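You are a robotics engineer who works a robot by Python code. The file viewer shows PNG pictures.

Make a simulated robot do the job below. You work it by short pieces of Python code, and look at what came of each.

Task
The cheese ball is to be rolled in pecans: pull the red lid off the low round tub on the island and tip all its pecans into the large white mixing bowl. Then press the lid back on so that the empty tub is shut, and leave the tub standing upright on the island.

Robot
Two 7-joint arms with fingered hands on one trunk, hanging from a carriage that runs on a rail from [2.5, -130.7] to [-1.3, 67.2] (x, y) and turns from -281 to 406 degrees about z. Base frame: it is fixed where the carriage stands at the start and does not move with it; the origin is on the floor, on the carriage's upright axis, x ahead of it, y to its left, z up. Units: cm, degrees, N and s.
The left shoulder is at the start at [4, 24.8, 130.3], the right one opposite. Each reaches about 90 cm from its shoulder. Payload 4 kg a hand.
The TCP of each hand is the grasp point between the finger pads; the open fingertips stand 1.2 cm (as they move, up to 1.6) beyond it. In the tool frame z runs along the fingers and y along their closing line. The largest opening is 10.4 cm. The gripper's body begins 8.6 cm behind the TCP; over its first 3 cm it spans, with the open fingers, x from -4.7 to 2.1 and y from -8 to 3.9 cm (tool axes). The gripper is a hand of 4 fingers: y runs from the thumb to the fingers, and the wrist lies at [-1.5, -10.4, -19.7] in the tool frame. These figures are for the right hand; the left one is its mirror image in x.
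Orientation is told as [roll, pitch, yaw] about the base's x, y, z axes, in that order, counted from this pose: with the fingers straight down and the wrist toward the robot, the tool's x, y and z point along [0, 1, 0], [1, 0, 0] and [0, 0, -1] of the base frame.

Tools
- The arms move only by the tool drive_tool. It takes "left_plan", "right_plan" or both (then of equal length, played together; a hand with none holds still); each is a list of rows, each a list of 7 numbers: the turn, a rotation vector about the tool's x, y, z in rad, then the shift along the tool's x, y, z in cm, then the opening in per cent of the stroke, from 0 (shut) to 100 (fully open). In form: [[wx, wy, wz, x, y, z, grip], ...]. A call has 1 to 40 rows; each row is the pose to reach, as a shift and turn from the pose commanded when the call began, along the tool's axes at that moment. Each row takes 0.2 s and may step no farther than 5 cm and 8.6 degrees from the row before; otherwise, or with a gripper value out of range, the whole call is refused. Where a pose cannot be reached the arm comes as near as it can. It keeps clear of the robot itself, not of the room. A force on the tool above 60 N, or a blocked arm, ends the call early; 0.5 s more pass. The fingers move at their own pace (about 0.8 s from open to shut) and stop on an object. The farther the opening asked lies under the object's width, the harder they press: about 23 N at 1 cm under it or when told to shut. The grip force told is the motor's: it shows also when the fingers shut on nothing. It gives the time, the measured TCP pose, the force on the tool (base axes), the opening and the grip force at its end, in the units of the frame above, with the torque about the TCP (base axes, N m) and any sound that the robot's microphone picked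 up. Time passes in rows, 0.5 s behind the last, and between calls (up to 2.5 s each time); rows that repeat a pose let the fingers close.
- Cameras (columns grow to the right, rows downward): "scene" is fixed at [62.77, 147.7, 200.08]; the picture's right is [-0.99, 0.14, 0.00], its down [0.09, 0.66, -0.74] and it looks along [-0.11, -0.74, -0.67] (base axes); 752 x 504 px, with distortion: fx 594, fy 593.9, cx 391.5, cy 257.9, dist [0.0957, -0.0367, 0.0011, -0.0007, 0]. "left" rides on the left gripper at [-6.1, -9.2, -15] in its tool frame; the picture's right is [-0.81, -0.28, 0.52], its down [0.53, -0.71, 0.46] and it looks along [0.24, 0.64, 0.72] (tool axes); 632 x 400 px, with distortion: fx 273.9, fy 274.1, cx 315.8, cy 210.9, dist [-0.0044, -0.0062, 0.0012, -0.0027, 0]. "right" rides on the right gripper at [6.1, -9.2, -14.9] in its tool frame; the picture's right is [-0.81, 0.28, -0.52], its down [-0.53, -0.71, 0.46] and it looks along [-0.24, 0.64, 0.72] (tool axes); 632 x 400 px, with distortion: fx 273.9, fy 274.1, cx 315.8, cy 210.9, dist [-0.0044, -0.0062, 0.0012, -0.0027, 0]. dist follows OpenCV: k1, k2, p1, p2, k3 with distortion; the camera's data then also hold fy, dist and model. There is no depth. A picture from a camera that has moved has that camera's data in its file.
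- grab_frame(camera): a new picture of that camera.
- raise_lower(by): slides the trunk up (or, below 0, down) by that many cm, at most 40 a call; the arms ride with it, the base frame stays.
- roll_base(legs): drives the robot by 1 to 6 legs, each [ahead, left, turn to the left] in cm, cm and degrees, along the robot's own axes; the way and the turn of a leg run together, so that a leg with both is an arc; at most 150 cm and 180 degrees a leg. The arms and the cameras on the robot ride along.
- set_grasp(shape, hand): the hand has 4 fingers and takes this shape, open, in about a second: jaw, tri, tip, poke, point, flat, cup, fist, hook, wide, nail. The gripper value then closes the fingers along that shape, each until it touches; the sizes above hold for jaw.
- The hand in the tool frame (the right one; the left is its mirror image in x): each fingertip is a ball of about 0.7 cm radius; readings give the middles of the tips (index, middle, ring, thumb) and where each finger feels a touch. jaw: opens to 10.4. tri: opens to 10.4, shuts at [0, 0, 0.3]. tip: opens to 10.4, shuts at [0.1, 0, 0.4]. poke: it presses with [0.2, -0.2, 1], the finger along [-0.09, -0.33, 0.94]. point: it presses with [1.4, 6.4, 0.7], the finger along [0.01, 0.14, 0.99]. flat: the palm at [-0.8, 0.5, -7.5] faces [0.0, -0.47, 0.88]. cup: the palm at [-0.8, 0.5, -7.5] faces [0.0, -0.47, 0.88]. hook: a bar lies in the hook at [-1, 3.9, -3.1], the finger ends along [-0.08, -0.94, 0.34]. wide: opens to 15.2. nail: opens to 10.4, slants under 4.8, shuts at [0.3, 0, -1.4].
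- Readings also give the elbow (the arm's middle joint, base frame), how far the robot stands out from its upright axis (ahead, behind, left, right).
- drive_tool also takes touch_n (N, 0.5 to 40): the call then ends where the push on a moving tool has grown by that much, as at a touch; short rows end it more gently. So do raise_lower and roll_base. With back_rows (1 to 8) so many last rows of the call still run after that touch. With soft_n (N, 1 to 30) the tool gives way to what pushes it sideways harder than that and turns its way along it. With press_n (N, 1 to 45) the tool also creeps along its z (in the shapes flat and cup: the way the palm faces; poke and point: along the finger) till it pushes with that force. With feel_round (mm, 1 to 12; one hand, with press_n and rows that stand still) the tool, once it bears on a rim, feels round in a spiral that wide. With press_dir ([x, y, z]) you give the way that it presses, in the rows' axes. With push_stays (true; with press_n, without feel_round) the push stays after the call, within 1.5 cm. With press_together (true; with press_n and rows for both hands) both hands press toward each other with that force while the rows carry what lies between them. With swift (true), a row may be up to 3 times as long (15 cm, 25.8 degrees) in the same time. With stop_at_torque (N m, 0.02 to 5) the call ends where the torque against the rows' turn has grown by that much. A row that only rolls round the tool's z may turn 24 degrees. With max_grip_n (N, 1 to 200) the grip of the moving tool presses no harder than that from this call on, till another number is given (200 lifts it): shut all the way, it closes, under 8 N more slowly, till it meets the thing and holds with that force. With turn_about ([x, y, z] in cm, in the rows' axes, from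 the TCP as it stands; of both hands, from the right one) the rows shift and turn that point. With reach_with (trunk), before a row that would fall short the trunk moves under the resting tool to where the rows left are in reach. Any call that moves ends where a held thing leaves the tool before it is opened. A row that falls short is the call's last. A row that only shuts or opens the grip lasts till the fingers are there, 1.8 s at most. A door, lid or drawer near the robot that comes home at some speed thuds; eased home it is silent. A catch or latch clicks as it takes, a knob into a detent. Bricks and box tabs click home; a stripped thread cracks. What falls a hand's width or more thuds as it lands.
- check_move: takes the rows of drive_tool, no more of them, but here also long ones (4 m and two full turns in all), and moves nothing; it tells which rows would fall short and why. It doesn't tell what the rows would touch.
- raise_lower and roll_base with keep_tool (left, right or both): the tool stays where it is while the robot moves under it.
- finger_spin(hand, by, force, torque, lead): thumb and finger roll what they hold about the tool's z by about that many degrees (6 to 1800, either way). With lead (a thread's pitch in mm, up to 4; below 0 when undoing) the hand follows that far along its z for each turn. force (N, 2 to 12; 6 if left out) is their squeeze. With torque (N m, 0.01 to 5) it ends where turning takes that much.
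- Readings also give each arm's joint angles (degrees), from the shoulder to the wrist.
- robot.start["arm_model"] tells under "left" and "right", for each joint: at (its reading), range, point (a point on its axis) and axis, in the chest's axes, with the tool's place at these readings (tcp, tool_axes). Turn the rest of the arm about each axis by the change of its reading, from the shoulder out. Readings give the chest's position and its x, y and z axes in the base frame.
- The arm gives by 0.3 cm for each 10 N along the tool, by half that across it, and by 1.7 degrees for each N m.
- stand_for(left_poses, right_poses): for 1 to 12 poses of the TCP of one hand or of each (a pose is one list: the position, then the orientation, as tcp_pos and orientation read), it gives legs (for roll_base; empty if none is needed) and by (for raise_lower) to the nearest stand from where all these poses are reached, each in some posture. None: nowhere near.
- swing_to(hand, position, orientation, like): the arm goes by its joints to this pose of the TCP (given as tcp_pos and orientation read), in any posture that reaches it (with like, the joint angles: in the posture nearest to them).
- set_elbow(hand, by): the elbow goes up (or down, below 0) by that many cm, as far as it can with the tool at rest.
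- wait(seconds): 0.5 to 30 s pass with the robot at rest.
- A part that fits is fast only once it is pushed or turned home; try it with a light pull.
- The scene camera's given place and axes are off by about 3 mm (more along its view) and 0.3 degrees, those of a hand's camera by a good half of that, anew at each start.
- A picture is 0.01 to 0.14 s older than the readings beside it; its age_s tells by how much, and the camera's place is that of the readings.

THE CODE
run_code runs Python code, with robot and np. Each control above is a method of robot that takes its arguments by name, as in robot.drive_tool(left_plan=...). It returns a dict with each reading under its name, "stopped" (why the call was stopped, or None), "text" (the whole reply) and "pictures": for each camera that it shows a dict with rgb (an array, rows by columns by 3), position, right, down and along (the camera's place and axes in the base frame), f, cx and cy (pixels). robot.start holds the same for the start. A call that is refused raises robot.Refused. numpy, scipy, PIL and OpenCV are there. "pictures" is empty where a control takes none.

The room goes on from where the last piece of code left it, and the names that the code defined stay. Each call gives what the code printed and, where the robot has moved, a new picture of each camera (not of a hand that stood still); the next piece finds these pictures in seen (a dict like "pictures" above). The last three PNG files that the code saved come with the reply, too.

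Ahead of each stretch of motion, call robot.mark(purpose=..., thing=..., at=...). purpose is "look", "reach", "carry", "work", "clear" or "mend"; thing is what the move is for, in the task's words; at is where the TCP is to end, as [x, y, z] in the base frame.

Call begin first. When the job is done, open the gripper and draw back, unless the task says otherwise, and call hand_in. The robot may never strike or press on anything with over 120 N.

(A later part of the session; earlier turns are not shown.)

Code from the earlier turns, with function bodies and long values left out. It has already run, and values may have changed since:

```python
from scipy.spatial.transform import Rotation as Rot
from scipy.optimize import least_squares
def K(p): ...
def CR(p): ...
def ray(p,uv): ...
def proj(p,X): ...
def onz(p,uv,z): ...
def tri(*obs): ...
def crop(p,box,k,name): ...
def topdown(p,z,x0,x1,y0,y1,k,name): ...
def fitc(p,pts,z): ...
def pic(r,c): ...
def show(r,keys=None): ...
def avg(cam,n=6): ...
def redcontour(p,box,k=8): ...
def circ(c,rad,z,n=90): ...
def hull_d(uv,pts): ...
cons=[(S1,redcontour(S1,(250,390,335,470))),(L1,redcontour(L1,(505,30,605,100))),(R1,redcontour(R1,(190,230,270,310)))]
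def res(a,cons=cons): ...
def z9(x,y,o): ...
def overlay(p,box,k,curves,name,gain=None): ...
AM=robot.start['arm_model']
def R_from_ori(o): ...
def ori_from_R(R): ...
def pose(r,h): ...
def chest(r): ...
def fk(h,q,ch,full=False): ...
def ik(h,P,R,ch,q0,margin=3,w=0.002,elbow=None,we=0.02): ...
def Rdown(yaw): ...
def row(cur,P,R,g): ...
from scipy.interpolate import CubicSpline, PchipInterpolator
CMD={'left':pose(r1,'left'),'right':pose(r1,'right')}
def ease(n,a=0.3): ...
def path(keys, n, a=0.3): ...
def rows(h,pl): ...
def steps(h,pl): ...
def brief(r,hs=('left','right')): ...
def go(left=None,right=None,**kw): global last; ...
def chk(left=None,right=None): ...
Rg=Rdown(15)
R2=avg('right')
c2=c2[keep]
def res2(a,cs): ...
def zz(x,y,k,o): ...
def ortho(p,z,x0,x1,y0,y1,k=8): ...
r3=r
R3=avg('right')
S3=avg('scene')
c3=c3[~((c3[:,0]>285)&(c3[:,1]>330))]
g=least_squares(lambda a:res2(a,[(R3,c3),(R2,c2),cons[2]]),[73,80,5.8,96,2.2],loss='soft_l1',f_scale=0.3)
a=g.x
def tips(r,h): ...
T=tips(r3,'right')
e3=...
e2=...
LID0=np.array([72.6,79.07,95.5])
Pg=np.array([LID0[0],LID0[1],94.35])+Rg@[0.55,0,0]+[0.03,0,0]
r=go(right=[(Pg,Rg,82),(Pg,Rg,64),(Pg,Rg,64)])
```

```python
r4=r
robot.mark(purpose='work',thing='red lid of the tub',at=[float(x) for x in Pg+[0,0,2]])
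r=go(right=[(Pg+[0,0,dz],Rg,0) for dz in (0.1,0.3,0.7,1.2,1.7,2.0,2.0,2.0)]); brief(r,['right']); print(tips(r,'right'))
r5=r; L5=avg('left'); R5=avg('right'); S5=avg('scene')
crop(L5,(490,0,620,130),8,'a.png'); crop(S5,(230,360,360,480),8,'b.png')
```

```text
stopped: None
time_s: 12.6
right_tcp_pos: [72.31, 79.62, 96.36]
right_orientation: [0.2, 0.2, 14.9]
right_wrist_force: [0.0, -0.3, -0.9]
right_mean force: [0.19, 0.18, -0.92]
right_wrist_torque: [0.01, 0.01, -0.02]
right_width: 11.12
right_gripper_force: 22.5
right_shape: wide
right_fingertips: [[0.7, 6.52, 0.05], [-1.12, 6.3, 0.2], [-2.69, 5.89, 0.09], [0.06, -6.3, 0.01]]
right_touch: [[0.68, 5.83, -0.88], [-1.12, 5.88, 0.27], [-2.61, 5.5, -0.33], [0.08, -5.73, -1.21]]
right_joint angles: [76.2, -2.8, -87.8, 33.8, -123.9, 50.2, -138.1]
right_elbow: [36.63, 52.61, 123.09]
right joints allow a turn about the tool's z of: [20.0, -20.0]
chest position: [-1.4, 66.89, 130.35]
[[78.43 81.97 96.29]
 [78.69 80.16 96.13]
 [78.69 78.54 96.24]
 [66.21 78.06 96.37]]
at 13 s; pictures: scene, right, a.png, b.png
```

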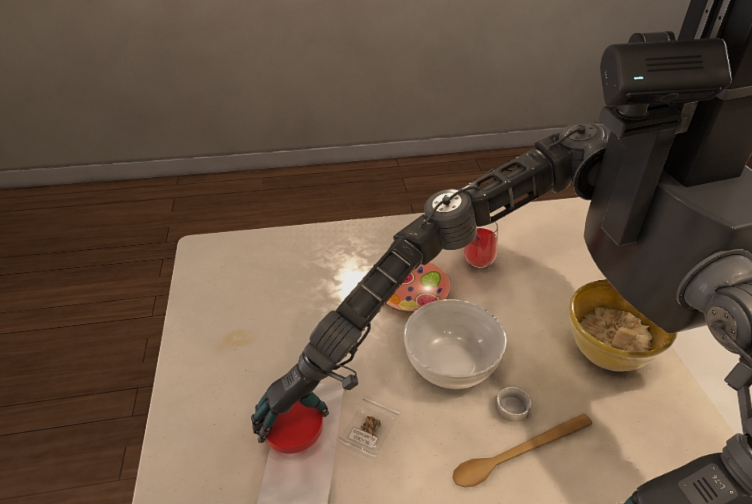

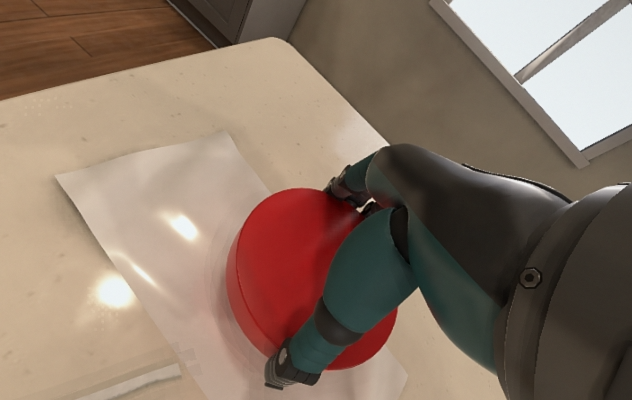

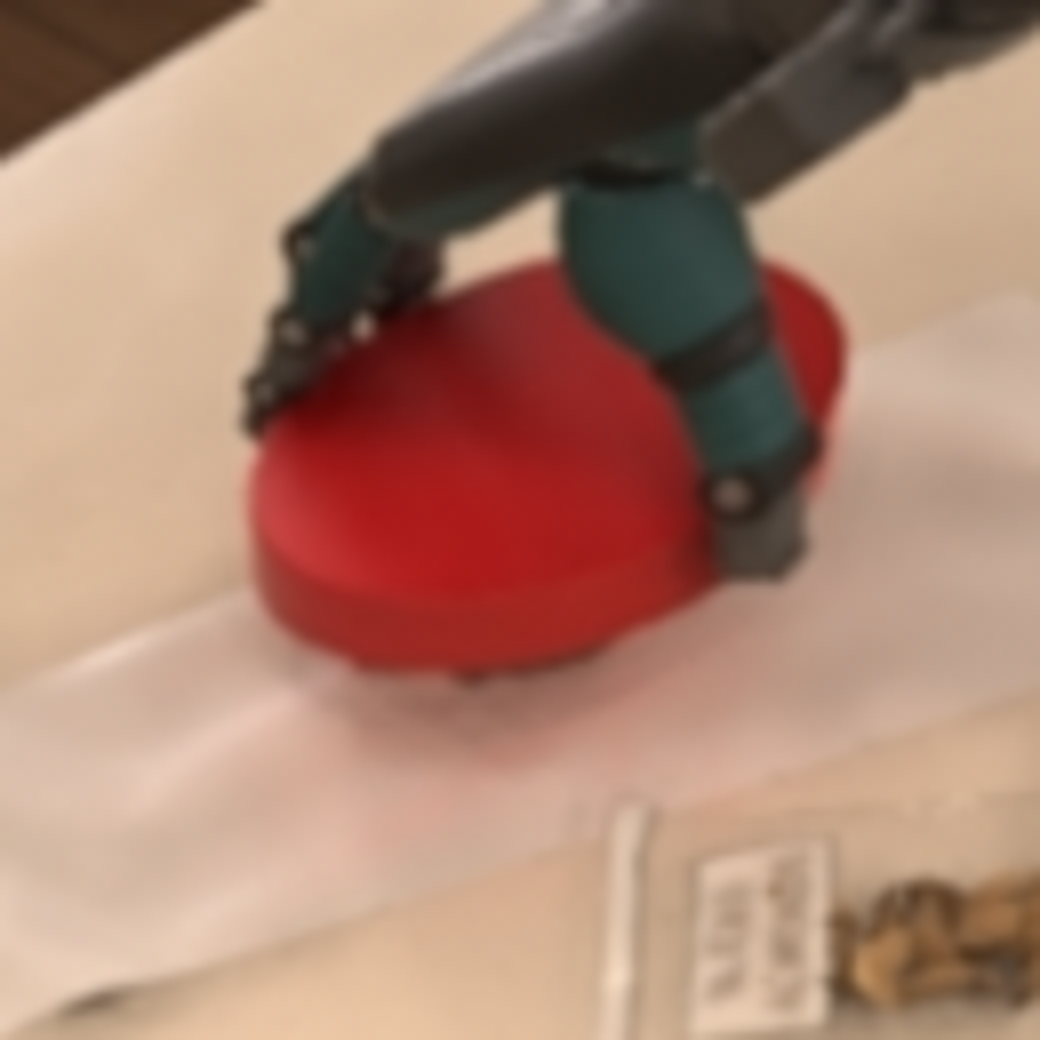

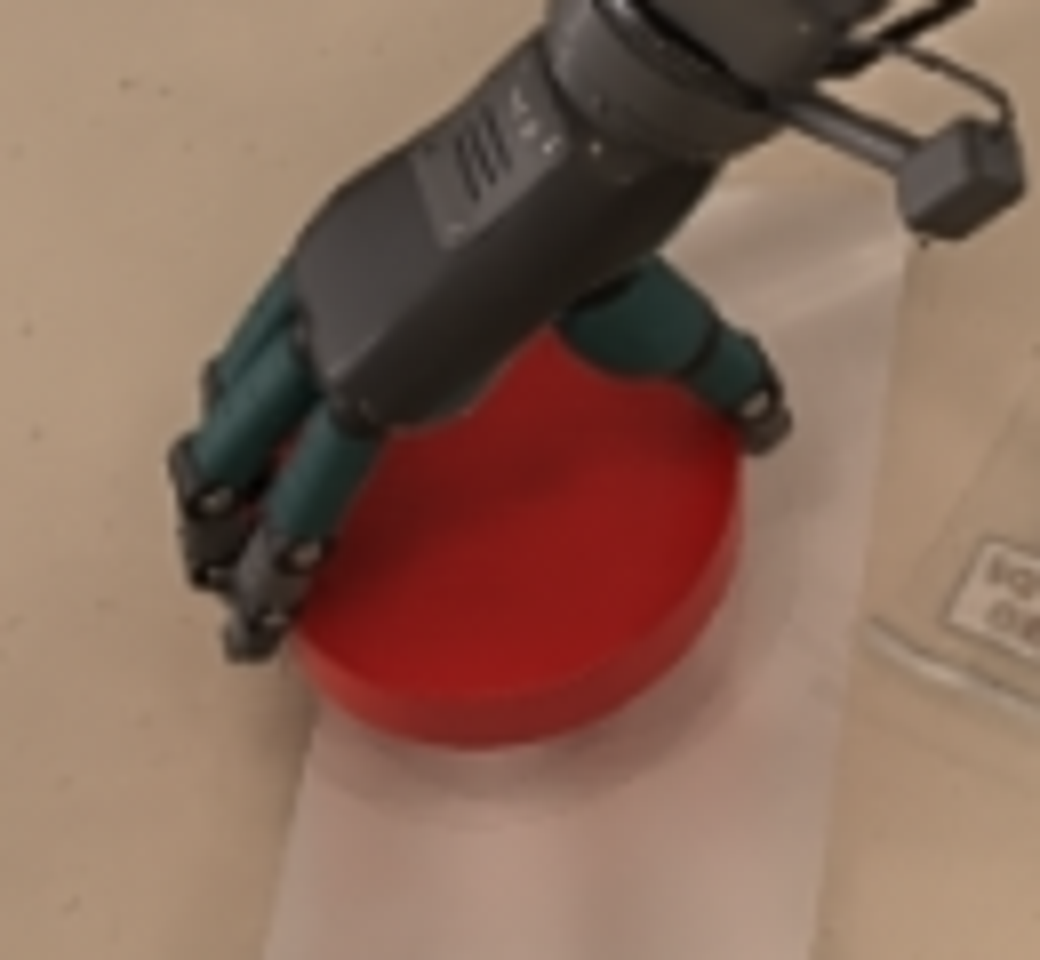

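```python
def Rup(b):
    b=np.radians(b); y=np.array([np.cos(b),np.sin(b),0]); z=np.array([0,0,1.]); return np.c_[np.cross(y,z),y,z]
ch=chest(r5)
def marg(h,q):
    rg=np.array(AM[h]['range']); return np.minimum(q-rg[:,0],rg[:,1]-q).min()
def ikmid(h,P,R,ch,q0):
    rg=np.array(AM[h]['range']); mid=rg.mean(1); half=(rg[:,1]-rg[:,0])/2
    def f(q):
        p,T=fk(h,q,ch); return np.r_[p-P,Rot.from_matrix(T@R.T).as_rotvec()*30,0.05*((q-mid)/half)**2]
    s=least_squares(f,np.clip(q0,rg[:,0]+1,rg[:,1]-1),bounds=(rg[:,0],rg[:,1])); return s.x,np.linalg.norm(s.fun[:6])
for dz in (0,10):
  c=(ch[0]+[0,0,dz],ch[1])
  for H in ([52,80,125],[55,85,125]):
    for b in (-45,-30,-15):
        q,e=ikmid('left',np.array(H,float),Rup(b),c,[20,40,-20,80,-90,-70,0]); pts=fk('left',q,c,True)[2]
        print(dz,H,b,q.round(0),round(e,2),'elb',pts[3].round(0),'wr',pts[5].round(0))
    for yaw in (15,30,45):
        q,e=ikmid('right',np.array(H,float)+[0,0,2],Rdown(yaw),c,r5['right_joint angles']); pts=fk('right',q,c,True)[2]
        print('   R',yaw,q.round(0),round(e,2),'elb',pts[3].round(0))
```

```text
0 [52, 80, 125] -45 [  52.   33.  -80.   91. -119.  -63.   -5.] 0.0 elb [ 19. 111. 113.] wr [ 44.  86. 105.]
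0 [52, 80, 125] -30 [  47.   30.  -75.   93. -113.  -62.  -23.] 0.0 elb [ 18. 109. 111.] wr [ 42.  84. 105.]
0 [52, 80, 125] -15 [  42.   26.  -70.   93. -108.  -63.  -41.] 0.0 elb [ 18. 107. 109.] wr [ 42.  81. 105.]
   R 15 [ 117.   17.  -96.   92.  -99.   78. -108.] 0.0 elb [ 36.  41. 145.]
   R 30 [ 114.   21.  -92.   94.  -98.   72. -124.] 0.0 elb [ 36.  39. 143.]
   R 45 [ 109.   23.  -88.   93.  -94.   68. -142.] 0.0 elb [ 37.  38. 141.]
0 [55, 85, 125] -45 [  55.   35.  -80.   85. -120.  -66.    4.] 0.0 elb [ 19. 112. 114.] wr [ 47.  91. 105.]
0 [55, 85, 125] -30 [  50.   33.  -74.   88. -114.  -63.  -15.] 0.0 elb [ 18. 111. 112.] wr [ 45.  89. 105.]
0 [55, 85, 125] -15 [  45.   30.  -69.   89. -109.  -63.  -33.] 0.0 elb [ 18. 109. 110.] wr [ 45.  86. 105.]
   R 15 [ 115.    7.  -97.   77.  -98.   77. -113.] 0.0 elb [ 36.  47. 144.]
   R 30 [ 112.   10.  -93.   79.  -97.   71. -128.] 0.0 elb [ 37.  45. 143.]
   R 45 [ 109.   13.  -89.   78.  -93.   67. -146.] 0.0 elb [ 37.  44. 141.]
10 [52, 80, 125] -45 [  47.   26.  -84.   75. -125.  -75.    0.] 0.0 elb [ 19. 107. 120.] wr [ 44.  86. 105.]
10 [52, 80, 125] -30 [  43.   25.  -79.   78. -120.  -73.  -16.] 0.0 elb [ 18. 106. 118.] wr [ 42.  84. 105.]
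10 [52, 80, 125] -15 [  39.   21.  -75.   78. -116.  -73.  -32.] 0.0 elb [ 17. 104. 116.] wr [ 42.  81. 105.]
   R 15 [ 109.   17. -101.   98. -109.   73. -100.] 0.0 elb [ 37.  41. 150.]
   R 30 [ 106.   22.  -98.   99. -108.   67. -117.] 0.0 elb [ 38.  39. 148.]
   R 45 [ 102.   25.  -94.   98. -104.   61. -136.] 0.0 elb [ 38.  37. 147.]
10 [55, 85, 125] -45 [  50.   27.  -83.   68. -126.  -77.    8.] 0.0 elb [ 20. 108. 121.] wr [ 47.  91. 105.]
10 [55, 85, 125] -30 [  45.   27.  -79.   72. -120.  -74.   -9.] 0.0 elb [ 19. 107. 119.] wr [ 45.  89. 105.]
10 [55, 85, 125] -15 [  42.   24.  -74.   73. -116.  -74.  -25.] 0.0 elb [ 18. 106. 118.] wr [ 45.  86. 105.]
   R 15 [ 107.    8. -101.   83. -108.   72. -105.] 0.0 elb [ 38.  47. 149.]
   R 30 [ 105.   12.  -98.   85. -106.   65. -121.] 0.0 elb [ 38.  44. 148.]
   R 45 [ 101.   15.  -95.   84. -101.   59. -140.] 0.0 elb [ 38.  43. 147.]
at 13 s; pictures: none, as the robot has not moved
```

```python
ZT=91.1; BOWL=np.array([37.3,65.8,101.7]); BR=11.0
HS=[((x,6.1,0),.9) for x in(-.6,1.1,2.8)]+[((x,6.3,-2.5),1.1) for x in(-.6,1.1,2.8)]+[((x,5.3,-5),1.2) for x in(-.6,1.1,3)]+[((x,2.8,-8),1.3) for x in(-.8,1.1,3.3)]
HS+=[((0,-6.1,0),1),((0,-6,-2.5),1.1),((0,-5.5,-6),1.5),((0,-5,-9),2.5),((1.2,0,-10),3.5),((1.3,-3.5,-12.5),3.7),((1.5,-7,-15.3),4.2),((1.5,-10.4,-19.7),6),((-6.1,-9.2,-15),2.7)]
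for t in np.linspace(0,2*np.pi,16,endpoint=False): HS+=[((0.55+5.5*np.cos(t),5.5*np.sin(t),3),.3),((0.55+5*np.cos(t),5*np.sin(t),-1),.3)]
HC=np.array([h[0] for h in HS],float); HR=np.array([h[1] for h in HS])
def bowl_clear(X,rr):
    rho=np.linalg.norm(X[:,:2]-BOWL[:2],axis=1); prof=np.array([[BR*np.sqrt(1-0.8*s*s),BOWL[2]-s*10.3] for s in np.linspace(0,1,15)])
    return np.sqrt((rho[:,None]-prof[:,0])**2+(X[:,2:3]-prof[:,1])**2).min(1)-rr-0.3
def clear(P,R,pts=None):
    X=P+HC@R.T; rr=HR
    if pts is not None:
        X=np.r_[X,np.linspace(pts[3],pts[5],6)]; rr=np.r_[rr,[7,5.5,5,5,5,6]]
    return bowl_clear(X,rr).min(),(X[:,2]-rr).min()-ZT
def pourpose(b,gam,phi,lip):
    g=np.array([np.cos(np.radians(gam)),np.sin(np.radians(gam)),0]); ax=np.cross([0,0,1],g)
    R0=Rup(b); R=Rot.from_rotvec(ax*np.radians(phi)).as_matrix()@R0
    lt=np.array([0.55,0,3.0])+5.5*(R0.T@g)
    return np.array(lip)-R@lt,R
for dz in (0,10):
  c=(ch[0]+[0,0,dz],ch[1])
  for b,gam in ((-30,-60),(-30,-75),(-30,-90),(-45,-75),(-45,-90),(-45,-105),(-20,-80)):
    q=np.array([45,27,-79,72,-120,-74,-9.]); out=[]
    for phi in (20,40,60,80,100,120,140):
        g=np.array([np.cos(np.radians(gam)),np.sin(np.radians(gam)),0])
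        for lz in np.arange(100,130,0.5):
            P,R=pourpose(b,gam,phi,np.r_[BOWL[:2],lz]-3.5*g); cb,ct=clear(P,R)
            if cb>2 and ct>4.5: break
        q,e=ikmid('left',P,R,c,q); pts=fk('left',q,c,True)[2]
        out.append(f"{phi}:z{lz:.0f} m{marg('left',q):.0f} e{pts[3][2]:.0f}"+(f" ERR{e:.1f}" if e>.1 else ''))
    print(dz,b,gam,' | '.join(out),q.round(0))
```

```text
0 -30 -60 20:z118 m18 e108 | 40:z113 m10 e111 | 60:z110 m1 e115 | 80:z107 m0 e117 ERR2.6 | 100:z105 m0 e117 ERR2.1 | 120:z103 m6 e137 | 140:z100 m9 e137 [ 104.   15. -107.  123.   76.  -77. -163.]
0 -30 -75 20:z119 m22 e110 | 40:z113 m17 e114 | 60:z110 m9 e114 | 80:z107 m2 e104 | 100:z104 m1 e110 | 120:z102 m5 e124 | 140:z100 m16 e135 [  99.   22. -106.  128. -120.   75.   -7.]
0 -30 -90 20:z120 m28 e111 | 40:z113 m27 e115 | 60:z109 m21 e119 | 80:z106 m15 e119 | 100:z104 m9 e111 | 120:z102 m9 e116 | 140:z100 m13 e127 [  85.   33.  -97.  131. -134.   70.  -41.]
0 -45 -75 20:z118 m24 e113 | 40:z113 m18 e117 | 60:z110 m10 e119 | 80:z107 m4 e109 | 100:z105 m3 e116 | 120:z103 m9 e127 | 140:z100 m20 e135 [ 101.   20. -105.  124. -107.   75.   -1.]
0 -45 -90 20:z119 m30 e113 | 40:z113 m27 e118 | 60:z110 m21 e123 | 80:z107 m14 e129 | 100:z104 m10 e115 | 120:z102 m11 e122 | 140:z100 m17 e131 [  93.   28. -101.  127. -121.   71.  -29.]
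0 -45 -105 20:z120 m35 e114 | 40:z113 m28 e118 | 60:z109 m24 e124 | 80:z106 m20 e131 | 100:z104 m10 e138 | 120:z102 m17 e119 | 140:z100 m17 e125 [  78.   36.  -91.  127. -127.   62.  -65.]
0 -20 -80 20:z120 m24 e109 | 40:z113 m21 e112 | 60:z109 m14 e114 | 80:z106 m7 e122 | 100:z104 m3 e134 | 120:z102 m5 e147 | 140:z100 m0 e151 [ 133.    6. -133.  132.   51.  -42. -172.]
10 -30 -60 20:z118 m36 e116 | 40:z113 m27 e119 | 60:z110 m16 e120 | 80:z107 m7 e126 | 100:z105 m5 e133 | 120:z103 m11 e141 | 140:z100 m13 e141 [  94.   12. -116.  118.   62.  -73. -159.]
10 -30 -75 20:z119 m36 e117 | 40:z113 m34 e121 | 60:z110 m24 e123 | 80:z107 m15 e128 | 100:z104 m10 e137 | 120:z102 m12 e147 | 140:z100 m0 e146 [ 104.   10. -127.  122.   50.  -60. -172.]
10 -30 -90 20:z120 m35 e118 | 40:z113 m33 e121 | 60:z109 m35 e125 | 80:z106 m27 e128 | 100:z104 m19 e117 | 120:z102 m14 e118 | 140:z100 m12 e127 [  63.   33.  -95.  124. -152.   68.  -47.]
10 -45 -75 20:z118 m32 e119 | 40:z113 m34 e123 | 60:z110 m24 e127 | 80:z107 m15 e117 | 100:z105 m10 e118 | 120:z103 m14 e128 | 140:z100 m25 e137 [  85.   20. -109.  119. -124.   74.   -0.]
10 -45 -90 20:z119 m30 e120 | 40:z113 m28 e124 | 60:z110 m30 e129 | 80:z107 m25 e133 | 100:z104 m19 e120 | 120:z102 m17 e123 | 140:z100 m22 e132 [  75.   28. -102.  122. -138.   70.  -31.]
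10 -45 -105 20:z120 m29 e120 | 40:z113 m25 e124 | 60:z109 m23 e129 | 80:z106 m22 e134 | 100:z104 m16 e139 | 120:z102 m25 e122 | 140:z100 m22 e126 [  59.   35.  -88.  121. -142.   59.  -71.]
10 -20 -80 20:z120 m38 e116 | 40:z113 m38 e119 | 60:z109 m30 e122 | 80:z106 m21 e123 | 100:z104 m14 e135 | 120:z102 m6 e146 | 140:z100 m2 e150 [ 111.    6. -136.  125.   34.  -52. -170.]
at 13 s; pictures: none, as the robot has not moved
```

```python
for dz in (10,):
  c=(ch[0]+[0,0,dz],ch[1])
  for b,gam in ((-30,-115),(-30,-130),(-45,-120),(-45,-135),(-40,-125),(-35,-140)):
    q=np.array([45,27,-79,72,-120,-74,-9.]); print(dz,b,gam)
    for phi in range(20,151,10):
        g=np.array([np.cos(np.radians(gam)),np.sin(np.radians(gam)),0])
        for lz in np.arange(101,130,0.5):
            P,R=pourpose(b,gam,phi,np.r_[BOWL[:2],lz]-3.5*g); cb,ct=clear(P,R)
            if cb>2 and ct>4.5: break
        q,e=ik('left',P,R,c,q,w=0.003); pts=fk('left',q,c,True)[2]
        if phi in (20,40,60,80,100,120,150): print('   ',phi,lz,q.round(0),round(e,2),'elb',pts[3].round(0),'wr',pts[5].round(0),np.round(clear(P,R,pts),1))
```

```text
10 -30 -115
    20 121.5 [  39.   32.  -86.   87. -134.  -70.  -31.] 0.0 elb [ 15. 109. 118.] wr [ 35.  85. 102.] [2.1 4.9]
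    40 115.5 [  45.   35.  -90.   83. -144.  -67.  -34.] 0.0 elb [ 16. 111. 120.] wr [ 37.  90. 102.] [4.5 4.5]
    60 108.5 [  49.   37.  -95.   80. -154.  -60.  -38.] 0.0 elb [ 17. 112. 122.] wr [ 39.  94. 102.] [3.3 4.8]
    80 103.5 [  56.   40. -101.   85. -161.  -48.  -44.] 0.0 elb [ 17. 114. 125.] wr [ 39.  95. 105.] [2.  7.8]
    100 101.5 [  70.   42. -112.   97. -161.  -29.  -51.] 0.0 elb [ 19. 115. 130.] wr [ 38.  93. 111.] [ 2.1 10.1]
    120 101.0 [  84.   40. -121.  109. -161.   -8.  -55.] 0.0 elb [ 22. 115. 136.] wr [ 36.  89. 117.] [3.3 9.6]
    150 101.0 [ 101.   23. -130.  119. -155.   25.  -57.] 0.0 elb [ 27. 107. 144.] wr [ 32.  79. 123.] [4.4 9.6]
10 -30 -130
    20 128.0 [  44.   30.  -83.   89. -132.  -68.  -31.] 0.0 elb [ 17. 109. 119.] wr [ 38.  83. 108.] [ 2.2 10.5]
    40 117.5 [  48.   26.  -90.   71. -146.  -77.  -31.] 0.0 elb [ 19. 107. 120.] wr [ 43.  88. 102.] [4.5 4.8]
    60 111.0 [  52.   26.  -94.   65. -157.  -77.  -37.] 0.0 elb [ 21. 107. 122.] wr [ 45.  91. 102.] [5.5 4.9]
    80 103.0 [  59.   24. -106.   61. -161.  -73.  -49.] 0.0 elb [ 23. 106. 124.] wr [ 46.  92. 102.] [2.8 4.7]
    100 101.0 [  72.   27. -118.   75. -161.  -57.  -60.] 0.0 elb [ 24. 109. 130.] wr [ 46.  92. 108.] [2.9 9.7]
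    120 101.0 [  87.   29. -127.   91. -161.  -37.  -67.] 0.0 elb [ 26. 110. 137.] wr [ 44.  89. 115.] [4.  9.7]
    150 101.0 [ 103.   21. -135.  109. -161.   -4.  -73.] 0.0 elb [ 27. 106. 145.] wr [ 38.  82. 122.] [4.9 9.6]
10 -45 -120
    20 120.5 [  45.   31.  -92.   82. -138.  -73.  -15.] 0.0 elb [ 17. 109. 120.] wr [ 37.  87. 102.] [2.8 4.5]
    40 114.5 [  51.   33.  -96.   77. -149.  -70.  -18.] 0.0 elb [ 18. 110. 122.] wr [ 40.  91. 102.] [3.7 4.7]
    60 107.5 [  55.   34. -101.   75. -159.  -63.  -23.] 0.0 elb [ 19. 111. 124.] wr [ 42.  94. 102.] [2.  5.3]
    80 105.0 [  68.   38. -111.   85. -161.  -49.  -31.] 0.0 elb [ 21. 113. 129.] wr [ 42.  94. 108.] [ 2.4 11.1]
    100 102.5 [  82.   37. -123.   96. -161.  -31.  -38.] 0.0 elb [ 22. 114. 135.] wr [ 41.  92. 114.] [ 2.1 11.1]
    120 101.0 [  94.   33. -130.  107. -161.  -10.  -42.] 0.0 elb [ 24. 112. 140.] wr [ 38.  88. 119.] [2.5 9.6]
    150 101.0 [ 110.   15. -137.  118. -155.   22.  -42.] 0.0 elb [ 28. 103. 149.] wr [ 33.  78. 124.] [4.2 9.6]
10 -45 -135
    20 125.0 [  49.   27.  -89.   81. -137.  -73.  -14.] 0.0 elb [ 19. 108. 120.] wr [ 41.  84. 105.] [2.2 8.1]
    40 116.5 [  53.   23.  -95.   65. -150.  -80.  -17.] 0.0 elb [ 21. 106. 121.] wr [ 45.  88. 102.] [4.8 4.9]
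    60 109.5 [  56.   21.  -99.   57. -161.  -81.  -25.] 0.0 elb [ 23. 105. 123.] wr [ 48.  91. 102.] [4.3 5. ]
    80 103.0 [  65.   20. -113.   58. -161.  -75.  -38.] 0.0 elb [ 25. 105. 126.] wr [ 49.  92. 104.] [2.1 6.4]
    100 101.0 [  78.   24. -124.   73. -161.  -58.  -50.] 0.0 elb [ 26. 107. 132.] wr [ 48.  91. 109.] [2.1 9.6]
    120 101.0 [  92.   24. -132.   90. -161.  -37.  -57.] 0.0 elb [ 27. 108. 139.] wr [ 45.  88. 116.] [3.8 9.6]
    150 101.0 [ 107.   17. -137.  109. -161.   -3.  -64.] 0.0 elb [ 28. 104. 147.] wr [ 38.  81. 123.] [4.5 9.6]
10 -40 -125
    20 121.5 [  44.   29.  -89.   81. -137.  -73.  -19.] 0.0 elb [ 17. 108. 119.] wr [ 38.  85. 102.] [2.1 4.9]
    40 115.5 [  50.   30.  -94.   74. -148.  -73.  -22.] 0.0 elb [ 19. 109. 121.] wr [ 41.  90. 102.] [4.5 4.5]
    60 108.5 [  54.   30.  -98.   69. -159.  -70.  -28.] 0.0 elb [ 20. 109. 123.] wr [ 44.  93. 102.] [3.3 4.8]
    80 103.5 [  64.   31. -110.   74. -161.  -59.  -39.] 0.0 elb [ 22. 110. 127.] wr [ 44.  94. 105.] [2.  7.8]
    100 101.5 [  78.   33. -121.   87. -161.  -42.  -48.] 0.0 elb [ 23. 112. 133.] wr [ 43.  92. 111.] [ 2.1 10.1]
    120 101.0 [  91.   32. -129.  101. -161.  -21.  -53.] 0.0 elb [ 25. 111. 139.] wr [ 40.  89. 117.] [3.3 9.6]
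    150 101.0 [ 107.   19. -136.  115. -160.   12.  -55.] 0.0 elb [ 28. 105. 147.] wr [ 35.  80. 123.] [4.4 9.6]
10 -35 -140
    20 129.0 [  47.   26.  -84.   85. -134.  -70.  -24.] 0.0 elb [ 19. 107. 120.] wr [ 41.  82. 108.] [ 2.2 11.2]
    40 118.0 [  50.   19.  -91.   61. -148.  -84.  -25.] 0.0 elb [ 21. 104. 120.] wr [ 46.  86. 102.] [4.1 4.7]
    60 111.5 [  54.   16.  -95.   50. -159.  -89.  -32.] 0.0 elb [ 23. 102. 121.] wr [ 49.  89. 102.] [5.8 4.7]
    80 104.0 [  61.   13. -109.   44. -161.  -89.  -46.] 0.0 elb [ 25. 101. 124.] wr [ 51.  90. 102.] [3.4 4.8]
    100 101.0 [  72.   17. -122.   59. -161.  -74.  -60.] 0.0 elb [ 27. 104. 129.] wr [ 51.  90. 107.] [2.9 9.6]
    120 101.0 [  87.   20. -131.   79. -161.  -53.  -70.] 0.0 elb [ 28. 106. 137.] wr [ 48.  88. 114.] [4.  9.6]
    150 101.0 [ 104.   16. -138.  102. -161.  -20.  -80.] 0.0 elb [ 28. 104. 146.] wr [ 41.  82. 122.] [5.  9.6]
at 13 s; pictures: none, as the robot has not moved
```

```python
c=(ch[0]+[0,0,10],ch[1])
qH,e=ikmid('left',np.array([54,85,124.5]),Rup(-15),c,[42,24,-74,73,64,74,155]); print('handover',qH.round(0),e,fk('left',qH,c,True)[2][3])
qH,e=ik('left',np.array([54,85,124.5]),Rup(-15),c,[42,24,-74,73,64,74,155]); print('handover',qH.round(0),e,fk('left',qH,c,True)[2][3])
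qP,e=ik('left',np.array([50,102,126]),Rup(0),c,qH); print('pre',qP.round(0),e,fk('left',qP,c,True)[2][3])
q0=np.array(r5['left_joint angles'])
for t in np.linspace(0,1,9):
    p,T,pts,_=fk('left',q0+(qP-q0)*t,c,True); print(round(t,2),p,'elb',pts[3],np.round(clear(p,T,pts),1))
for b,gam in ((-30,-105),(-30,-115),(-35,-120)):
    q=qH.copy(); print(b,gam)
    for phi in range(20,151,10):
        g=np.array([np.cos(np.radians(gam)),np.sin(np.radians(gam)),0])
        for lz in np.arange(103,130,0.5):
            P,R=pourpose(b,gam,phi,np.r_[BOWL[:2],lz]-3.5*g); cb,ct=clear(P,R)
            if cb>2 and ct>4.5: break
        q,e=ik('left',P,R,c,q,w=0.003); pts=fk('left',q,c,True)[2]
        if phi in (20,40,60,80,100,120,140,150): print('   ',phi,lz,q.round(0),round(e,2),'elb',pts[3].round(0),'wr',pts[5].round(0),np.round(clear(P,R,pts),1))
```

```text
handover [ 35.  23. -65.  74.  57.  70. 157.] 8.498161851309341e-05 [ 15.68 104.94 115.76]
handover [ 41.  25. -74.  74.  64.  74. 154.] 3.65109004511719e-05 [ 17.24 106.03 117.55]
pre [ 35.  44. -67.  85.  72.  78. 151.] 0.0003688899448323478 [ 10.58 114.86 120.39]
0.0 [ 30.56 122.49 142.27] elb [ -4.74 124.28 136.91] [55.1 38.8]
0.12 [ 39.76 121.64 139.24] elb [ -3.83 123.92 134.01] [52.6 35.9]
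0.25 [ 47.64 120.47 137.06] elb [ -2.53 123.3  131.18] [50.5 33.1]
0.38 [ 53.68 118.89 135.37] elb [ -0.87 122.41 128.54] [48.8 30.4]
0.5 [ 57.51 116.67 133.84] elb [  1.09 121.27 126.15] [47.3 28.1]
0.62 [ 58.95 113.65 132.27] elb [  3.28 119.91 124.1 ] [40.4 26. ]
0.75 [ 58.01 109.9  130.52] elb [  5.64 118.35 122.44] [32.5 20.3]
0.88 [ 54.88 105.8  128.48] elb [  8.1  116.65 121.2 ] [24.8 14.4]
1.0 [ 50. 102. 126.] elb [ 10.58 114.86 120.39] [17.9  9.2]
-30 -105
    20 120.5 [ 38.  35. -87.  92.  48.  69. 147.] 0.0 elb [ 13. 111. 118.] wr [ 32.  86. 102.] [2.8 4.5]
    40 114.5 [ 43.  41. -92.  91.  40.  61. 144.] 0.0 elb [ 13. 113. 121.] wr [ 33.  91. 102.] [3.7 4.7]
    60 107.5 [ 47.  43. -96.  90.  32.  51. 139.] 0.0 elb [ 14. 115. 123.] wr [ 34.  94. 102.] [2.  5.3]
    80 105.0 [ 55.  49. -99. 100.  25.  32. 136.] 0.0 elb [ 14. 117. 126.] wr [ 34.  95. 108.] [ 2.4 11.1]
    100 103.0 [  67.   50. -106.  110.   19.   11.  136.] 0.0 elb [ 16. 118. 130.] wr [ 34.  92. 114.] [ 2.6 11.6]
    120 103.0 [  84.   44. -117.  120.   22.  -12.  134.] 0.0 elb [ 20. 116. 136.] wr [ 32.  87. 121.] [ 4.4 11.6]
    140 103.0 [  95.   32. -122.  124.   30.  -34.  131.] 0.0 elb [ 25. 111. 141.] wr [ 31.  81. 125.] [ 5.2 11.6]
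    150 103.0 [  99.   24. -122.  124.   35.  -45.  129.] 0.0 elb [ 27. 108. 143.] wr [ 30.  77. 126.] [ 5.5 11.6]
-30 -115
    20 121.5 [ 40.  32. -87.  87.  47.  71. 148.] 0.0 elb [ 15. 109. 118.] wr [ 35.  85. 102.] [2.1 4.9]
    40 115.5 [ 45.  35. -91.  83.  37.  67. 146.] 0.0 elb [ 16. 111. 120.] wr [ 37.  90. 102.] [4.5 4.5]
    60 108.5 [ 50.  37. -96.  80.  27.  61. 141.] 0.0 elb [ 17. 112. 122.] wr [ 39.  94. 102.] [3.3 4.8]
    80 103.5 [  56.   40. -100.   85.   18.   48.  136.] 0.0 elb [ 17. 114. 125.] wr [ 39.  95. 105.] [2.  7.8]
    100 103.0 [  68.   44. -106.   99.   10.   28.  137.] 0.0 elb [ 18. 116. 130.] wr [ 38.  93. 112.] [ 3.6 11.6]
    120 103.0 [  86.   41. -120.  111.    5.    7.  140.] 0.0 elb [ 21. 115. 137.] wr [ 36.  89. 119.] [ 5.  11.6]
    140 103.0 [ 104.   27. -133.  119.   11.  -13.  140.] 0.0 elb [ 26. 110. 146.] wr [ 34.  83. 124.] [ 5.6 11.6]
    150 103.0 [ 111.   18. -136.  121.   17.  -22.  139.] 0.0 elb [ 27. 105. 149.] wr [ 32.  79. 125.] [ 5.8 11.6]
-35 -120
    20 121.5 [ 42.  31. -89.  84.  46.  72. 154.] 0.0 elb [ 16. 109. 119.] wr [ 36.  85. 102.] [2.1 4.9]
    40 115.5 [ 48.  33. -93.  79.  35.  70. 152.] 0.0 elb [ 17. 110. 121.] wr [ 39.  90. 102.] [4.5 4.5]
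    60 108.5 [ 53.  34. -98.  75.  25.  65. 146.] 0.0 elb [ 18. 111. 123.] wr [ 41.  93. 102.] [3.3 4.8]
    80 103.5 [  58.   36. -102.   80.   15.   53.  141.] 0.0 elb [ 19. 112. 125.] wr [ 42.  94. 105.] [2.  7.8]
    100 103.0 [  70.   41. -108.   94.    6.   34.  141.] 0.0 elb [ 20. 115. 130.] wr [ 41.  93. 112.] [ 3.6 11.6]
    120 103.0 [  87.   39. -121.  107.   -1.   13.  145.] 0.0 elb [ 22. 114. 137.] wr [ 38.  89. 119.] [ 5.  11.6]
    140 103.0 [ 106.   25. -135.  116.    2.   -6.  147.] 0.0 elb [ 26. 109. 147.] wr [ 35.  83. 124.] [ 5.6 11.6]
    150 103.0 [ 114.   15. -139.  119.    8.  -15.  147.] 0.0 elb [ 27. 103. 151.] wr [ 33.  80. 125.] [ 5.8 11.6]
at 13 s; pictures: none, as the robot has not moved
```

```python
robot.mark(purpose='carry',thing='shut tub, held by its red lid',at=[72.3,79.6,106.4])
r=robot.raise_lower(by=10); print(r['stopped'],r['right_tcp_pos'],r['right_wrist_force'],r['right_width'],r['chest position'])
dzr=r['chest position'][2]-r5['chest position'][2]
CMD['right']=(CMD['right'][0]+[0,0,dzr],CMD['right'][1])
robot.mark(purpose='reach',thing='low round tub, from below',at=[50,102,126])
r=robot.set_grasp(shape='wide',hand='left')
r=robot.swing_to(hand='left',position=[50,102,126],orientation=[float(x) for x in ori_from_R(Rup(0))],like=[float(x) for x in qP]); brief(r)
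CMD['left']=(np.array([50,102,126.]),Rup(0)); r6=r
```

```text
None [72.42, 79.65, 106.36] [-0.7, -0.3, -1.1] 10.99 [-1.24, 66.74, 140.11]
Traceback (most recent call last):
  File "code23", line 8, in <module>
    r=robot.swing_to(hand='left',position=[50,102,126],orientation=[float(x) for x in ori_from_R(Rup(0))],like=[float(x) for x in qP]); brief(r)
Refused: it found no way there; nothing moved
at 16 s; pictures: scene, right, left
```

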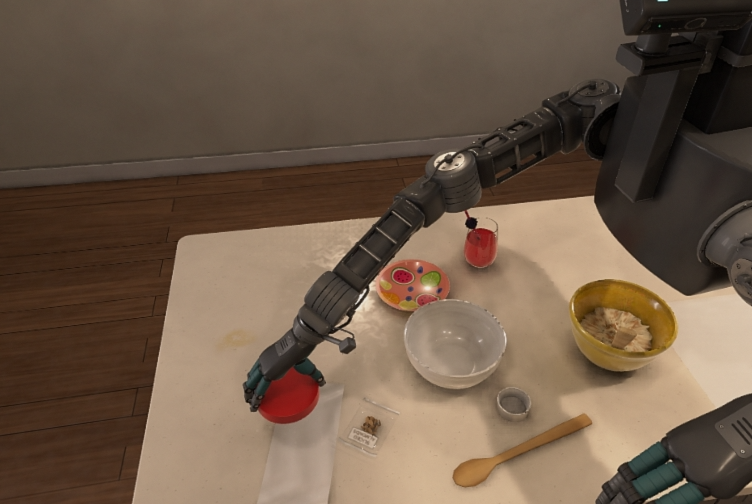

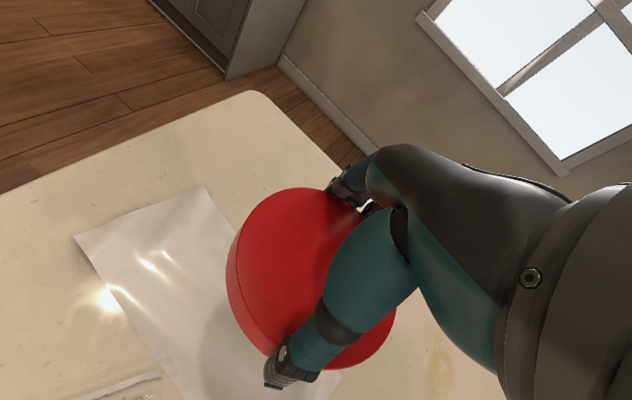

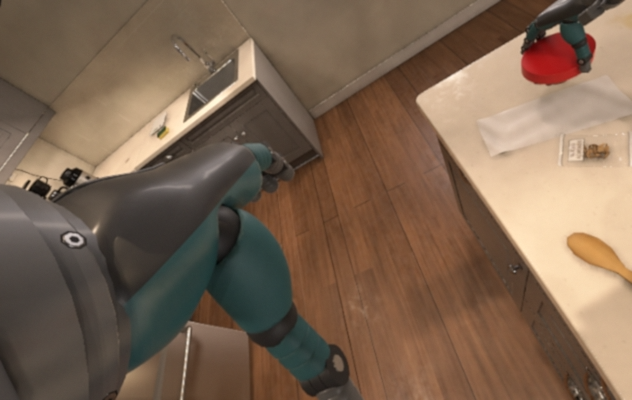

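```python
r6=r; brief(r6)
c=chest(r6); CMD['left']=pose(r6,'left')
q0=np.array(r6['left_joint angles'])
def jpath(h,qs,n,g0,g1,c,a=0.25):
    qs=np.array(qs); d=np.r_[0,np.cumsum(np.abs(np.diff(qs,axis=0)).max(1))]; d/=d[-1]
    s=np.clip(ease(n,a),0,1); Q=PchipInterpolator(d,qs)(s)
    return [(*fk(h,q,c),g0+(g1-g0)*t) for q,t in zip(Q,s)]
pl=jpath('left',[q0,qP],34,100,100,c); _=chk(left=pl)
print(robot.stand_for(left_poses=[[54,85,124.5,*map(float,ori_from_R(Rup(-15)))]])['text'])
```

```text
stopped: None
time_s: 15.6
left_tcp_pos: [30.54, 122.37, 142.37]
left_orientation: [0.0, 0.0, 9.0]
left_wrist_force: [-0.1, -0.2, 0.3]
left_wrist_torque: [0.0, 0.0, 0.05]
left_width: 14.91
left_gripper_force: 0.1
left_shape: wide
left_fingertips: [[-0.66, 8.29, -1.27], [1.05, 8.17, -1.27], [2.84, 8.21, -1.54], [0.03, -8.27, -1.39]]
left_joint angles: [-4.3, 80.5, 49.0, 111.8, 86.1, -99.4, 14.7]
left_elbow: [-4.64, 124.44, 136.76]
right_tcp_pos: [72.44, 79.64, 106.4]
right_orientation: [0.2, 0.2, 14.9]
right_wrist_force: [-0.1, 0.7, -0.2]
right_wrist_torque: [0.02, -0.01, 0.01]
right_width: 11.0
right_gripper_force: 23.3
right_shape: wide
right_fingertips: [[0.58, 6.55, -0.02], [-1.12, 6.3, 0.2], [-2.73, 5.86, 0.01], [0.01, -6.27, 0.0]]
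right_touch: [[0.58, 5.84, -0.96], [-1.1, 5.79, 0.23], [-2.65, 5.54, -0.21], [0.02, -5.69, -1.06]]
right_joint angles: [75.8, -2.5, -86.0, 34.4, -125.6, 50.9, -138.3]
right_elbow: [36.89, 52.41, 132.48]
chest position: [-1.25, 66.74, 140.11]
L steps (np.float64(2.5), np.float64(7.68))
every row is in reach
left fingertips at the last pose, as now bent (base frame): [[58.4, 102.5, 124.3], [58.4, 100.8, 124.3], [58.5, 99.1, 124.1], [41.9, 101.9, 124.2]]
legs: []
by: -10.0
at 16 s; pictures: scene
```

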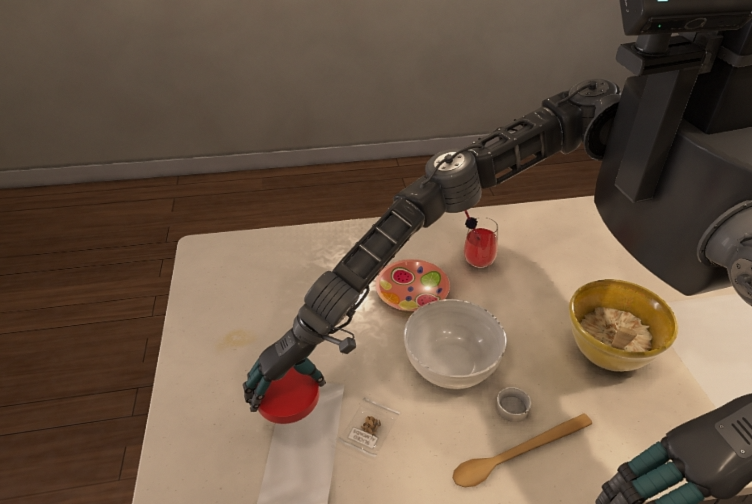

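```python
H=np.array([54,85,124.5]); BH=-15; RH=Rup(BH); YR=42; RR=Rdown(YR)
AX=H+RH@[0.55,0,0]   # the tub's axis
qH,e=ik('left',H,RH,c,qH); 
qP2,e=ik('left',np.array([53,98,126]),Rup(-5),c,qH)
plL=jpath('left',[q0,qP2*0.5+q0*0.5,qP2,qH],38,100,100,c,a=0.15)
plL[-1]=(H,RH,100)
PR=np.r_[AX[:2],133.0]+RR@[0.55,0,0]
plR=path([(*CMD['right'],0),(np.array([68,78.5,122]),Rdown(24),0),(np.array([61,81,132]),Rdown(34),0),(PR,RR,0)],38,a=0.3)
def handX(h,P,R,tub=False):
    n=len(HS) if tub else len(HS)-32
    C=HC[:n].copy(); rr=HR[:n].copy()
    if h=='left' and not tub: C[:3,1]=8.3;C[:3,2]=-1.4;C[3:6,1]=7.5;C[12,1]=-8.3;C[12,2]=-1.4;C[13,1]=-7.5
    if h=='right': C[:,0]*=-1; 
    if h=='right' and tub: C[n-32:,2]=np.tile([-1.1,3.3],16); 
    return P+C@R.T,rr
mind=[]
for (a_,b_) in zip(plL,plR):
    A,ra=handX('left',*a_[:2]); B,rb=handX('right',*b_[:2],tub=True)
    mind.append((np.linalg.norm(A[:,None]-B[None],axis=2)-ra[:,None]-rb[None]).min())
print(np.round(mind,0)); print(np.round([min(clear(*k[:2])) for k in plL],0))
_=chk(left=plL,right=plR)
sub=plL[1::2]
print('--- probe yaw -70'); print(robot.check_move(left_plan=rows('left',sub+[(H,Rup(b),100) for b in (-25,-35,-45,-55,-70,-85)]))['text'])
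g=np.array([np.cos(np.radians(-120)),np.sin(np.radians(-120)),0])
pp=[(*pourpose(-35,-120,phi,np.r_[BOWL[:2],lz]-3.5*g),100) for phi,lz in ((20,122),(40,115.5),(60,109),(80,104.5),(100,103),(120,103),(140,103),(150,103))]
print('--- probe pour'); print(robot.check_move(left_plan=rows('left',sub+pp))['text'])
```

```text
[48. 47. 47. 46. 45. 45. 44. 42. 40. 38. 36. 35. 33. 32. 31. 30. 29. 29. 28. 28. 27. 27. 26. 25. 24. 23. 22. 20. 18. 15. 13. 11.  8.  7.  6.  6.  6.  6.]
[48. 47. 46. 45. 44. 42. 41. 40. 39. 39. 38. 37. 37. 36. 36. 36. 35. 33. 31. 29. 27. 26. 24. 22. 20. 19. 17. 16. 14. 13. 12. 11. 10.  9.  8.  8.  6.  5.]
L steps (np.float64(3.95), np.float64(8.05))
R steps (np.float64(1.47), np.float64(1.21))
left hand would fall short: row 33, 34, 36, 37, 38 (row 33: joint 3, 6 at its end (1 is at the shoulder); short by 0.6 cm and 77.0 degrees; another posture of the arm reaches the last pose; with reach_with the robot looks for a place from which the rows are in reach)
left fingertips at the last pose, as now bent (base frame): [[62.2, 83.6, 123.1], [61.8, 81.9, 123.1], [61.3, 80.3, 122.9], [46.1, 87.2, 123.0]]
right fingertips at the last pose, as now bent (base frame): [[57.9, 89.6, 133.3], [58.9, 88.2, 133.1], [59.7, 86.7, 133.3], [48.8, 80.6, 133.3]]
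--- probe yaw -70
left hand would fall short: row 18, 19 (row 18: joint 3, 6 at its end (1 is at the shoulder); short by 1.6 cm and 79.0 degrees; another posture of the arm reaches the last pose; with reach_with the robot looks for a place from which the rows are in reach)
left fingertips at the last pose, as now bent (base frame): [[55.4, 77.0, 123.1], [53.7, 76.8, 123.1], [52.1, 76.7, 122.9], [53.4, 93.4, 123.0]]
--- probe pour
left hand would fall short: row 18, 19 (row 18: joint 3, 6 at its end (1 is at the shoulder); short by 1.6 cm and 79.0 degrees; another posture of the arm reaches the last pose; with reach_with the robot looks for a place from which the rows are in reach)
left fingertips at the last pose, as now bent (base frame): [[44.9, 62.2, 109.5], [45.5, 63.5, 108.7], [46.1, 65.0, 108.0], [30.2, 69.8, 110.0]]
at 16 s; pictures: scene
```

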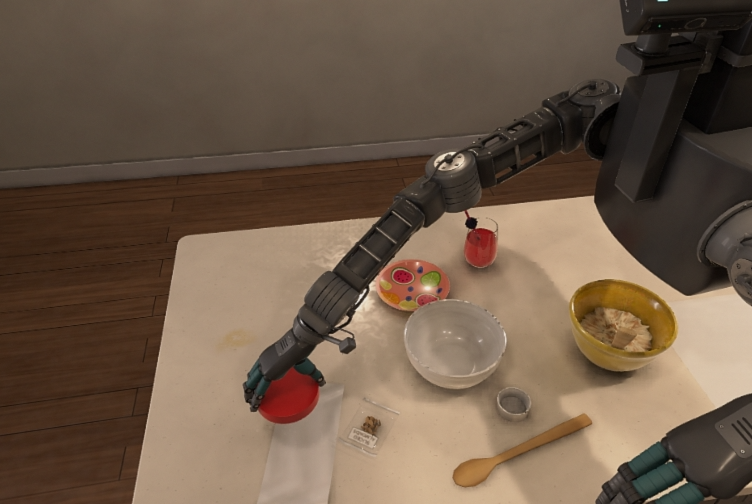

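```python
def track(h,q,pl,c,start,sub=4,lam=0.02,k0=0.0):
    rg=np.array(AM[h]['range']); mid=rg.mean(1); half=(rg[:,1]-rg[:,0])/2
    q=np.array(q,float); out=[]; Pp,Rp=start
    for P,R,_ in pl:
        dv=Rot.from_matrix(R@Rp.T).as_rotvec()
        for s in np.arange(1,sub+1)/sub:
            Pt=Pp+(P-Pp)*s; Rt=Rot.from_rotvec(dv*s).as_matrix()@Rp
            for it in range(3):
                p,T,pts,axs=fk(h,q,c,True)
                J=np.r_[np.cross(axs,p-pts).T/100,axs.T*0.3]; e=np.r_[(Pt-p)/100,Rot.from_matrix(Rt@T.T).as_rotvec()*0.3]
                Ji=J.T@np.linalg.inv(J@J.T+lam**2*np.eye(6)); dq=Ji@e
                if k0: dq+=(np.eye(7)-np.linalg.pinv(J)@J)@(-k0*((q-mid)/half)**3)
                q=np.clip(q+np.degrees(dq),rg[:,0],rg[:,1])
        p,T,pts,_=fk(h,q,c,True); out.append((q.copy(),np.linalg.norm(p-P),np.degrees(Rot.from_matrix(R@T.T).magnitude()),pts[3])); Pp,Rp=P,R
    return out
def prt(o,every=3):
    for i in list(range(0,len(o)-1,every))+[len(o)-1]: print(i+1,o[i][0].round(0),round(o[i][1],1),round(o[i][2],1),'elb',o[i][3].round(0))
prt(track('left',q0,plL,c,CMD['left']))
print(); prt(track('left',q0,plL,c,CMD['left'],k0=0.02),4)
```

```text
1 [ -4.  80.  49. 112.  86. -98.  16.] 0.0 0.0 elb [ -5. 124. 137.]
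4 [ -5.  79.  45. 110.  86. -88.  23.] 0.0 0.0 elb [ -5. 124. 136.]
7 [ -6.  77.  37. 107.  86. -69.  36.] 0.0 0.0 elb [ -4. 124. 134.]
10 [ -5.  78.  24. 104.  88. -48.  50.] 0.0 0.0 elb [ -4. 124. 134.]
13 [  6.  79.   2. 101.  90. -27.  65.] 0.0 0.0 elb [ -3. 124. 134.]
16 [ 15.  66.  -7.  98.  80. -18.  78.] 0.0 0.0 elb [  1. 122. 128.]
19 [17. 53. -9. 95. 80. -9. 83.] 0.0 0.0 elb [  3. 119. 122.]
22 [ 16.  26.   5.  93. 106. -15.  49.] 0.0 0.0 elb [  7. 108. 113.]
25 [ 17.   3.  18.  90. 122. -29.  33.] 0.0 0.0 elb [ 11.  96. 110.]
28 [ 17.  -9.  22.  87. 134. -43.  30.] 0.0 0.0 elb [ 11.  90. 110.]
31 [ 14. -14.  21.  84. 141. -54.  32.] 0.0 0.0 elb [ 10.  87. 110.]
34 [ 12. -18.  16.  80. 141. -60.  32.] 0.0 0.0 elb [ 10.  84. 110.]
37 [ 11. -23.   9.  76. 139. -63.  29.] 0.0 0.0 elb [  9.  81. 111.]
38 [ 11. -23.   8.  75. 139. -63.  29.] 0.1 0.2 elb [  9.  81. 111.]

1 [ -4.  80.  48. 112.  86. -98.  16.] 0.0 0.0 elb [ -5. 124. 137.]
5 [ -4.  78.  41. 109.  86. -83.  27.] 0.0 0.0 elb [ -4. 124. 135.]
9 [ -1.  75.  26. 105.  85. -57.  45.] 0.0 0.0 elb [ -4. 124. 133.]
13 [ 10.  67.   8. 101.  81. -38.  63.] 0.0 0.0 elb [ -1. 122. 129.]
17 [ 15.  50.   2.  97.  75. -26.  74.] 0.0 0.0 elb [  3. 118. 121.]
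21 [ 16.  31.   4.  93.  92. -16.  61.] 0.0 0.0 elb [  7. 110. 114.]
25 [ 18.  -0.  21.  90. 116. -32.  36.] 0.0 0.0 elb [ 11.  95. 110.]
29 [ 18. -15.  27.  86. 131. -50.  34.] 0.0 0.0 elb [ 12.  87. 111.]
33 [ 14. -20.  23.  81. 136. -61.  36.] 0.0 0.0 elb [ 11.  84. 111.]
37 [ 11. -23.  10.  76. 138. -63.  30.] 0.2 0.4 elb [  9.  81. 111.]
38 [ 11. -23.   8.  75. 139. -63.  29.] 0.1 0.2 elb [  9.  81. 111.]
at 16 s; pictures: none, as the robot has not moved
```

```python
def dev(qa,qb):
    Ps=np.array([fk('left',qa+(qb-qa)*t,c)[0] for t in np.linspace(0,1,21)]); d=Ps[-1]-Ps[0]; d/=np.linalg.norm(d); v=Ps-Ps[0]
    return np.linalg.norm(v-np.outer(v@d,d),axis=1).max().round(1),(min(Ps[0,2],Ps[-1,2])-Ps[:,2].min()).round(1)
print('first try',dev(q0,qP))
for qm in ([36,50,-62,92,70,45,140],[40,48,-70,92,68,50,145],[42,46,-72,92,66,55,145]):
    qm=np.array(qm,float); Pm,Rm,pts,_=fk('left',qm,c,True); print(qm,Pm,ori_from_R(Rm),'z axis',Rm[:,2],'dev',dev(q0,qm),'wr',pts[5],np.round(clear(Pm,Rm,pts),1))
    p2=path([(Pm,Rm,100),(H,RH,100)],14); prt(track('left',qm,p2,c,(Pm,Rm)),7)
```

```text
first try (np.float64(16.2), np.float64(0.0))
[ 36.  50. -62.  92.  70.  45. 140.] [ 56.72  97.57 125.96] [-156.56   19.68    3.19] z axis [ 0.33 -0.38  0.86] dev (np.float64(12.0), np.float64(0.0)) wr [ 40.24 103.12 111.88] [22.  14.8]
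1 [ 36.  50. -62.  92.  70.  46. 140.] 0.0 0.0 elb [ 10. 117. 122.]
8 [ 36.  35. -66.  84.  63.  60. 149.] 0.0 0.0 elb [ 13. 111. 118.]
14 [ 37.  24. -68.  75.  59.  71. 156.] 0.0 0.0 elb [ 16. 105. 116.]
[ 40.  48. -70.  92.  68.  50. 145.] [ 55.29  93.15 125.32] [-160.09   18.12   -5.39] z axis [ 0.26 -0.37  0.89] dev (np.float64(14.0), np.float64(0.0)) wr [ 40.    99.91 110.46] [18.5 13.4]
1 [ 40.  48. -70.  92.  68.  51. 145.] 0.0 0.0 elb [ 11. 116. 122.]
8 [ 39.  35. -71.  83.  64.  63. 150.] 0.0 0.0 elb [ 15. 111. 119.]
14 [ 39.  25. -71.  75.  62.  73. 155.] 0.0 0.0 elb [ 17. 106. 117.]
[ 42.  46. -72.  92.  66.  55. 145.] [ 54.03  91.1  127.38] [-161.04   12.08   -7.7 ] z axis [ 0.15 -0.35  0.92] dev (np.float64(15.5), np.float64(0.0)) wr [ 40.61  97.95 110.85] [16.9 13.7]
1 [ 42.  46. -72.  92.  66.  55. 145.] 0.0 0.0 elb [ 12. 115. 122.]
8 [ 40.  34. -73.  83.  64.  66. 150.] 0.0 0.0 elb [ 15. 110. 119.]
14 [ 40.  25. -73.  75.  63.  74. 154.] 0.0 0.0 elb [ 17. 106. 117.]
at 16 s; pictures: none, as the robot has not moved
```

```python
qm=np.array([34,54,-60,93,71,45,139.]); Pm,Rm,pts,_=fk('left',qm,c,True); print(Pm,dev(q0,qm))
B,rb=handX('right',*CMD['right'],tub=True)
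print(min((np.linalg.norm(handX('left',*fk('left',q0+(qm-q0)*t,c))[0][:,None]-B[None],axis=2)-HR[:len(HS)-32,None]-rb[None]).min() for t in np.linspace(0,1,20)))
robot.mark(purpose='reach',thing='low round tub, from below',at=[float(x) for x in Pm])
r=robot.swing_to(hand='left',position=[float(x) for x in Pm],orientation=[float(x) for x in ori_from_R(Rm)],like=[float(x) for x in qm]); brief(r)
CMD['left']=(Pm,Rm); r7=r
```

```text
[ 55.92 101.07 125.85] (np.float64(10.9), np.float64(0.0))
13.351642352020722
Traceback (most recent call last):
  File "code28", line 6, in <module>
    r=robot.swing_to(hand='left',position=[float(x) for x in Pm],orientation=[float(x) for x in ori_from_R(Rm)],like=[float(x) for x in qm]); brief(r)
Refused: it found no way there; nothing moved
at 16 s; pictures: scene
```

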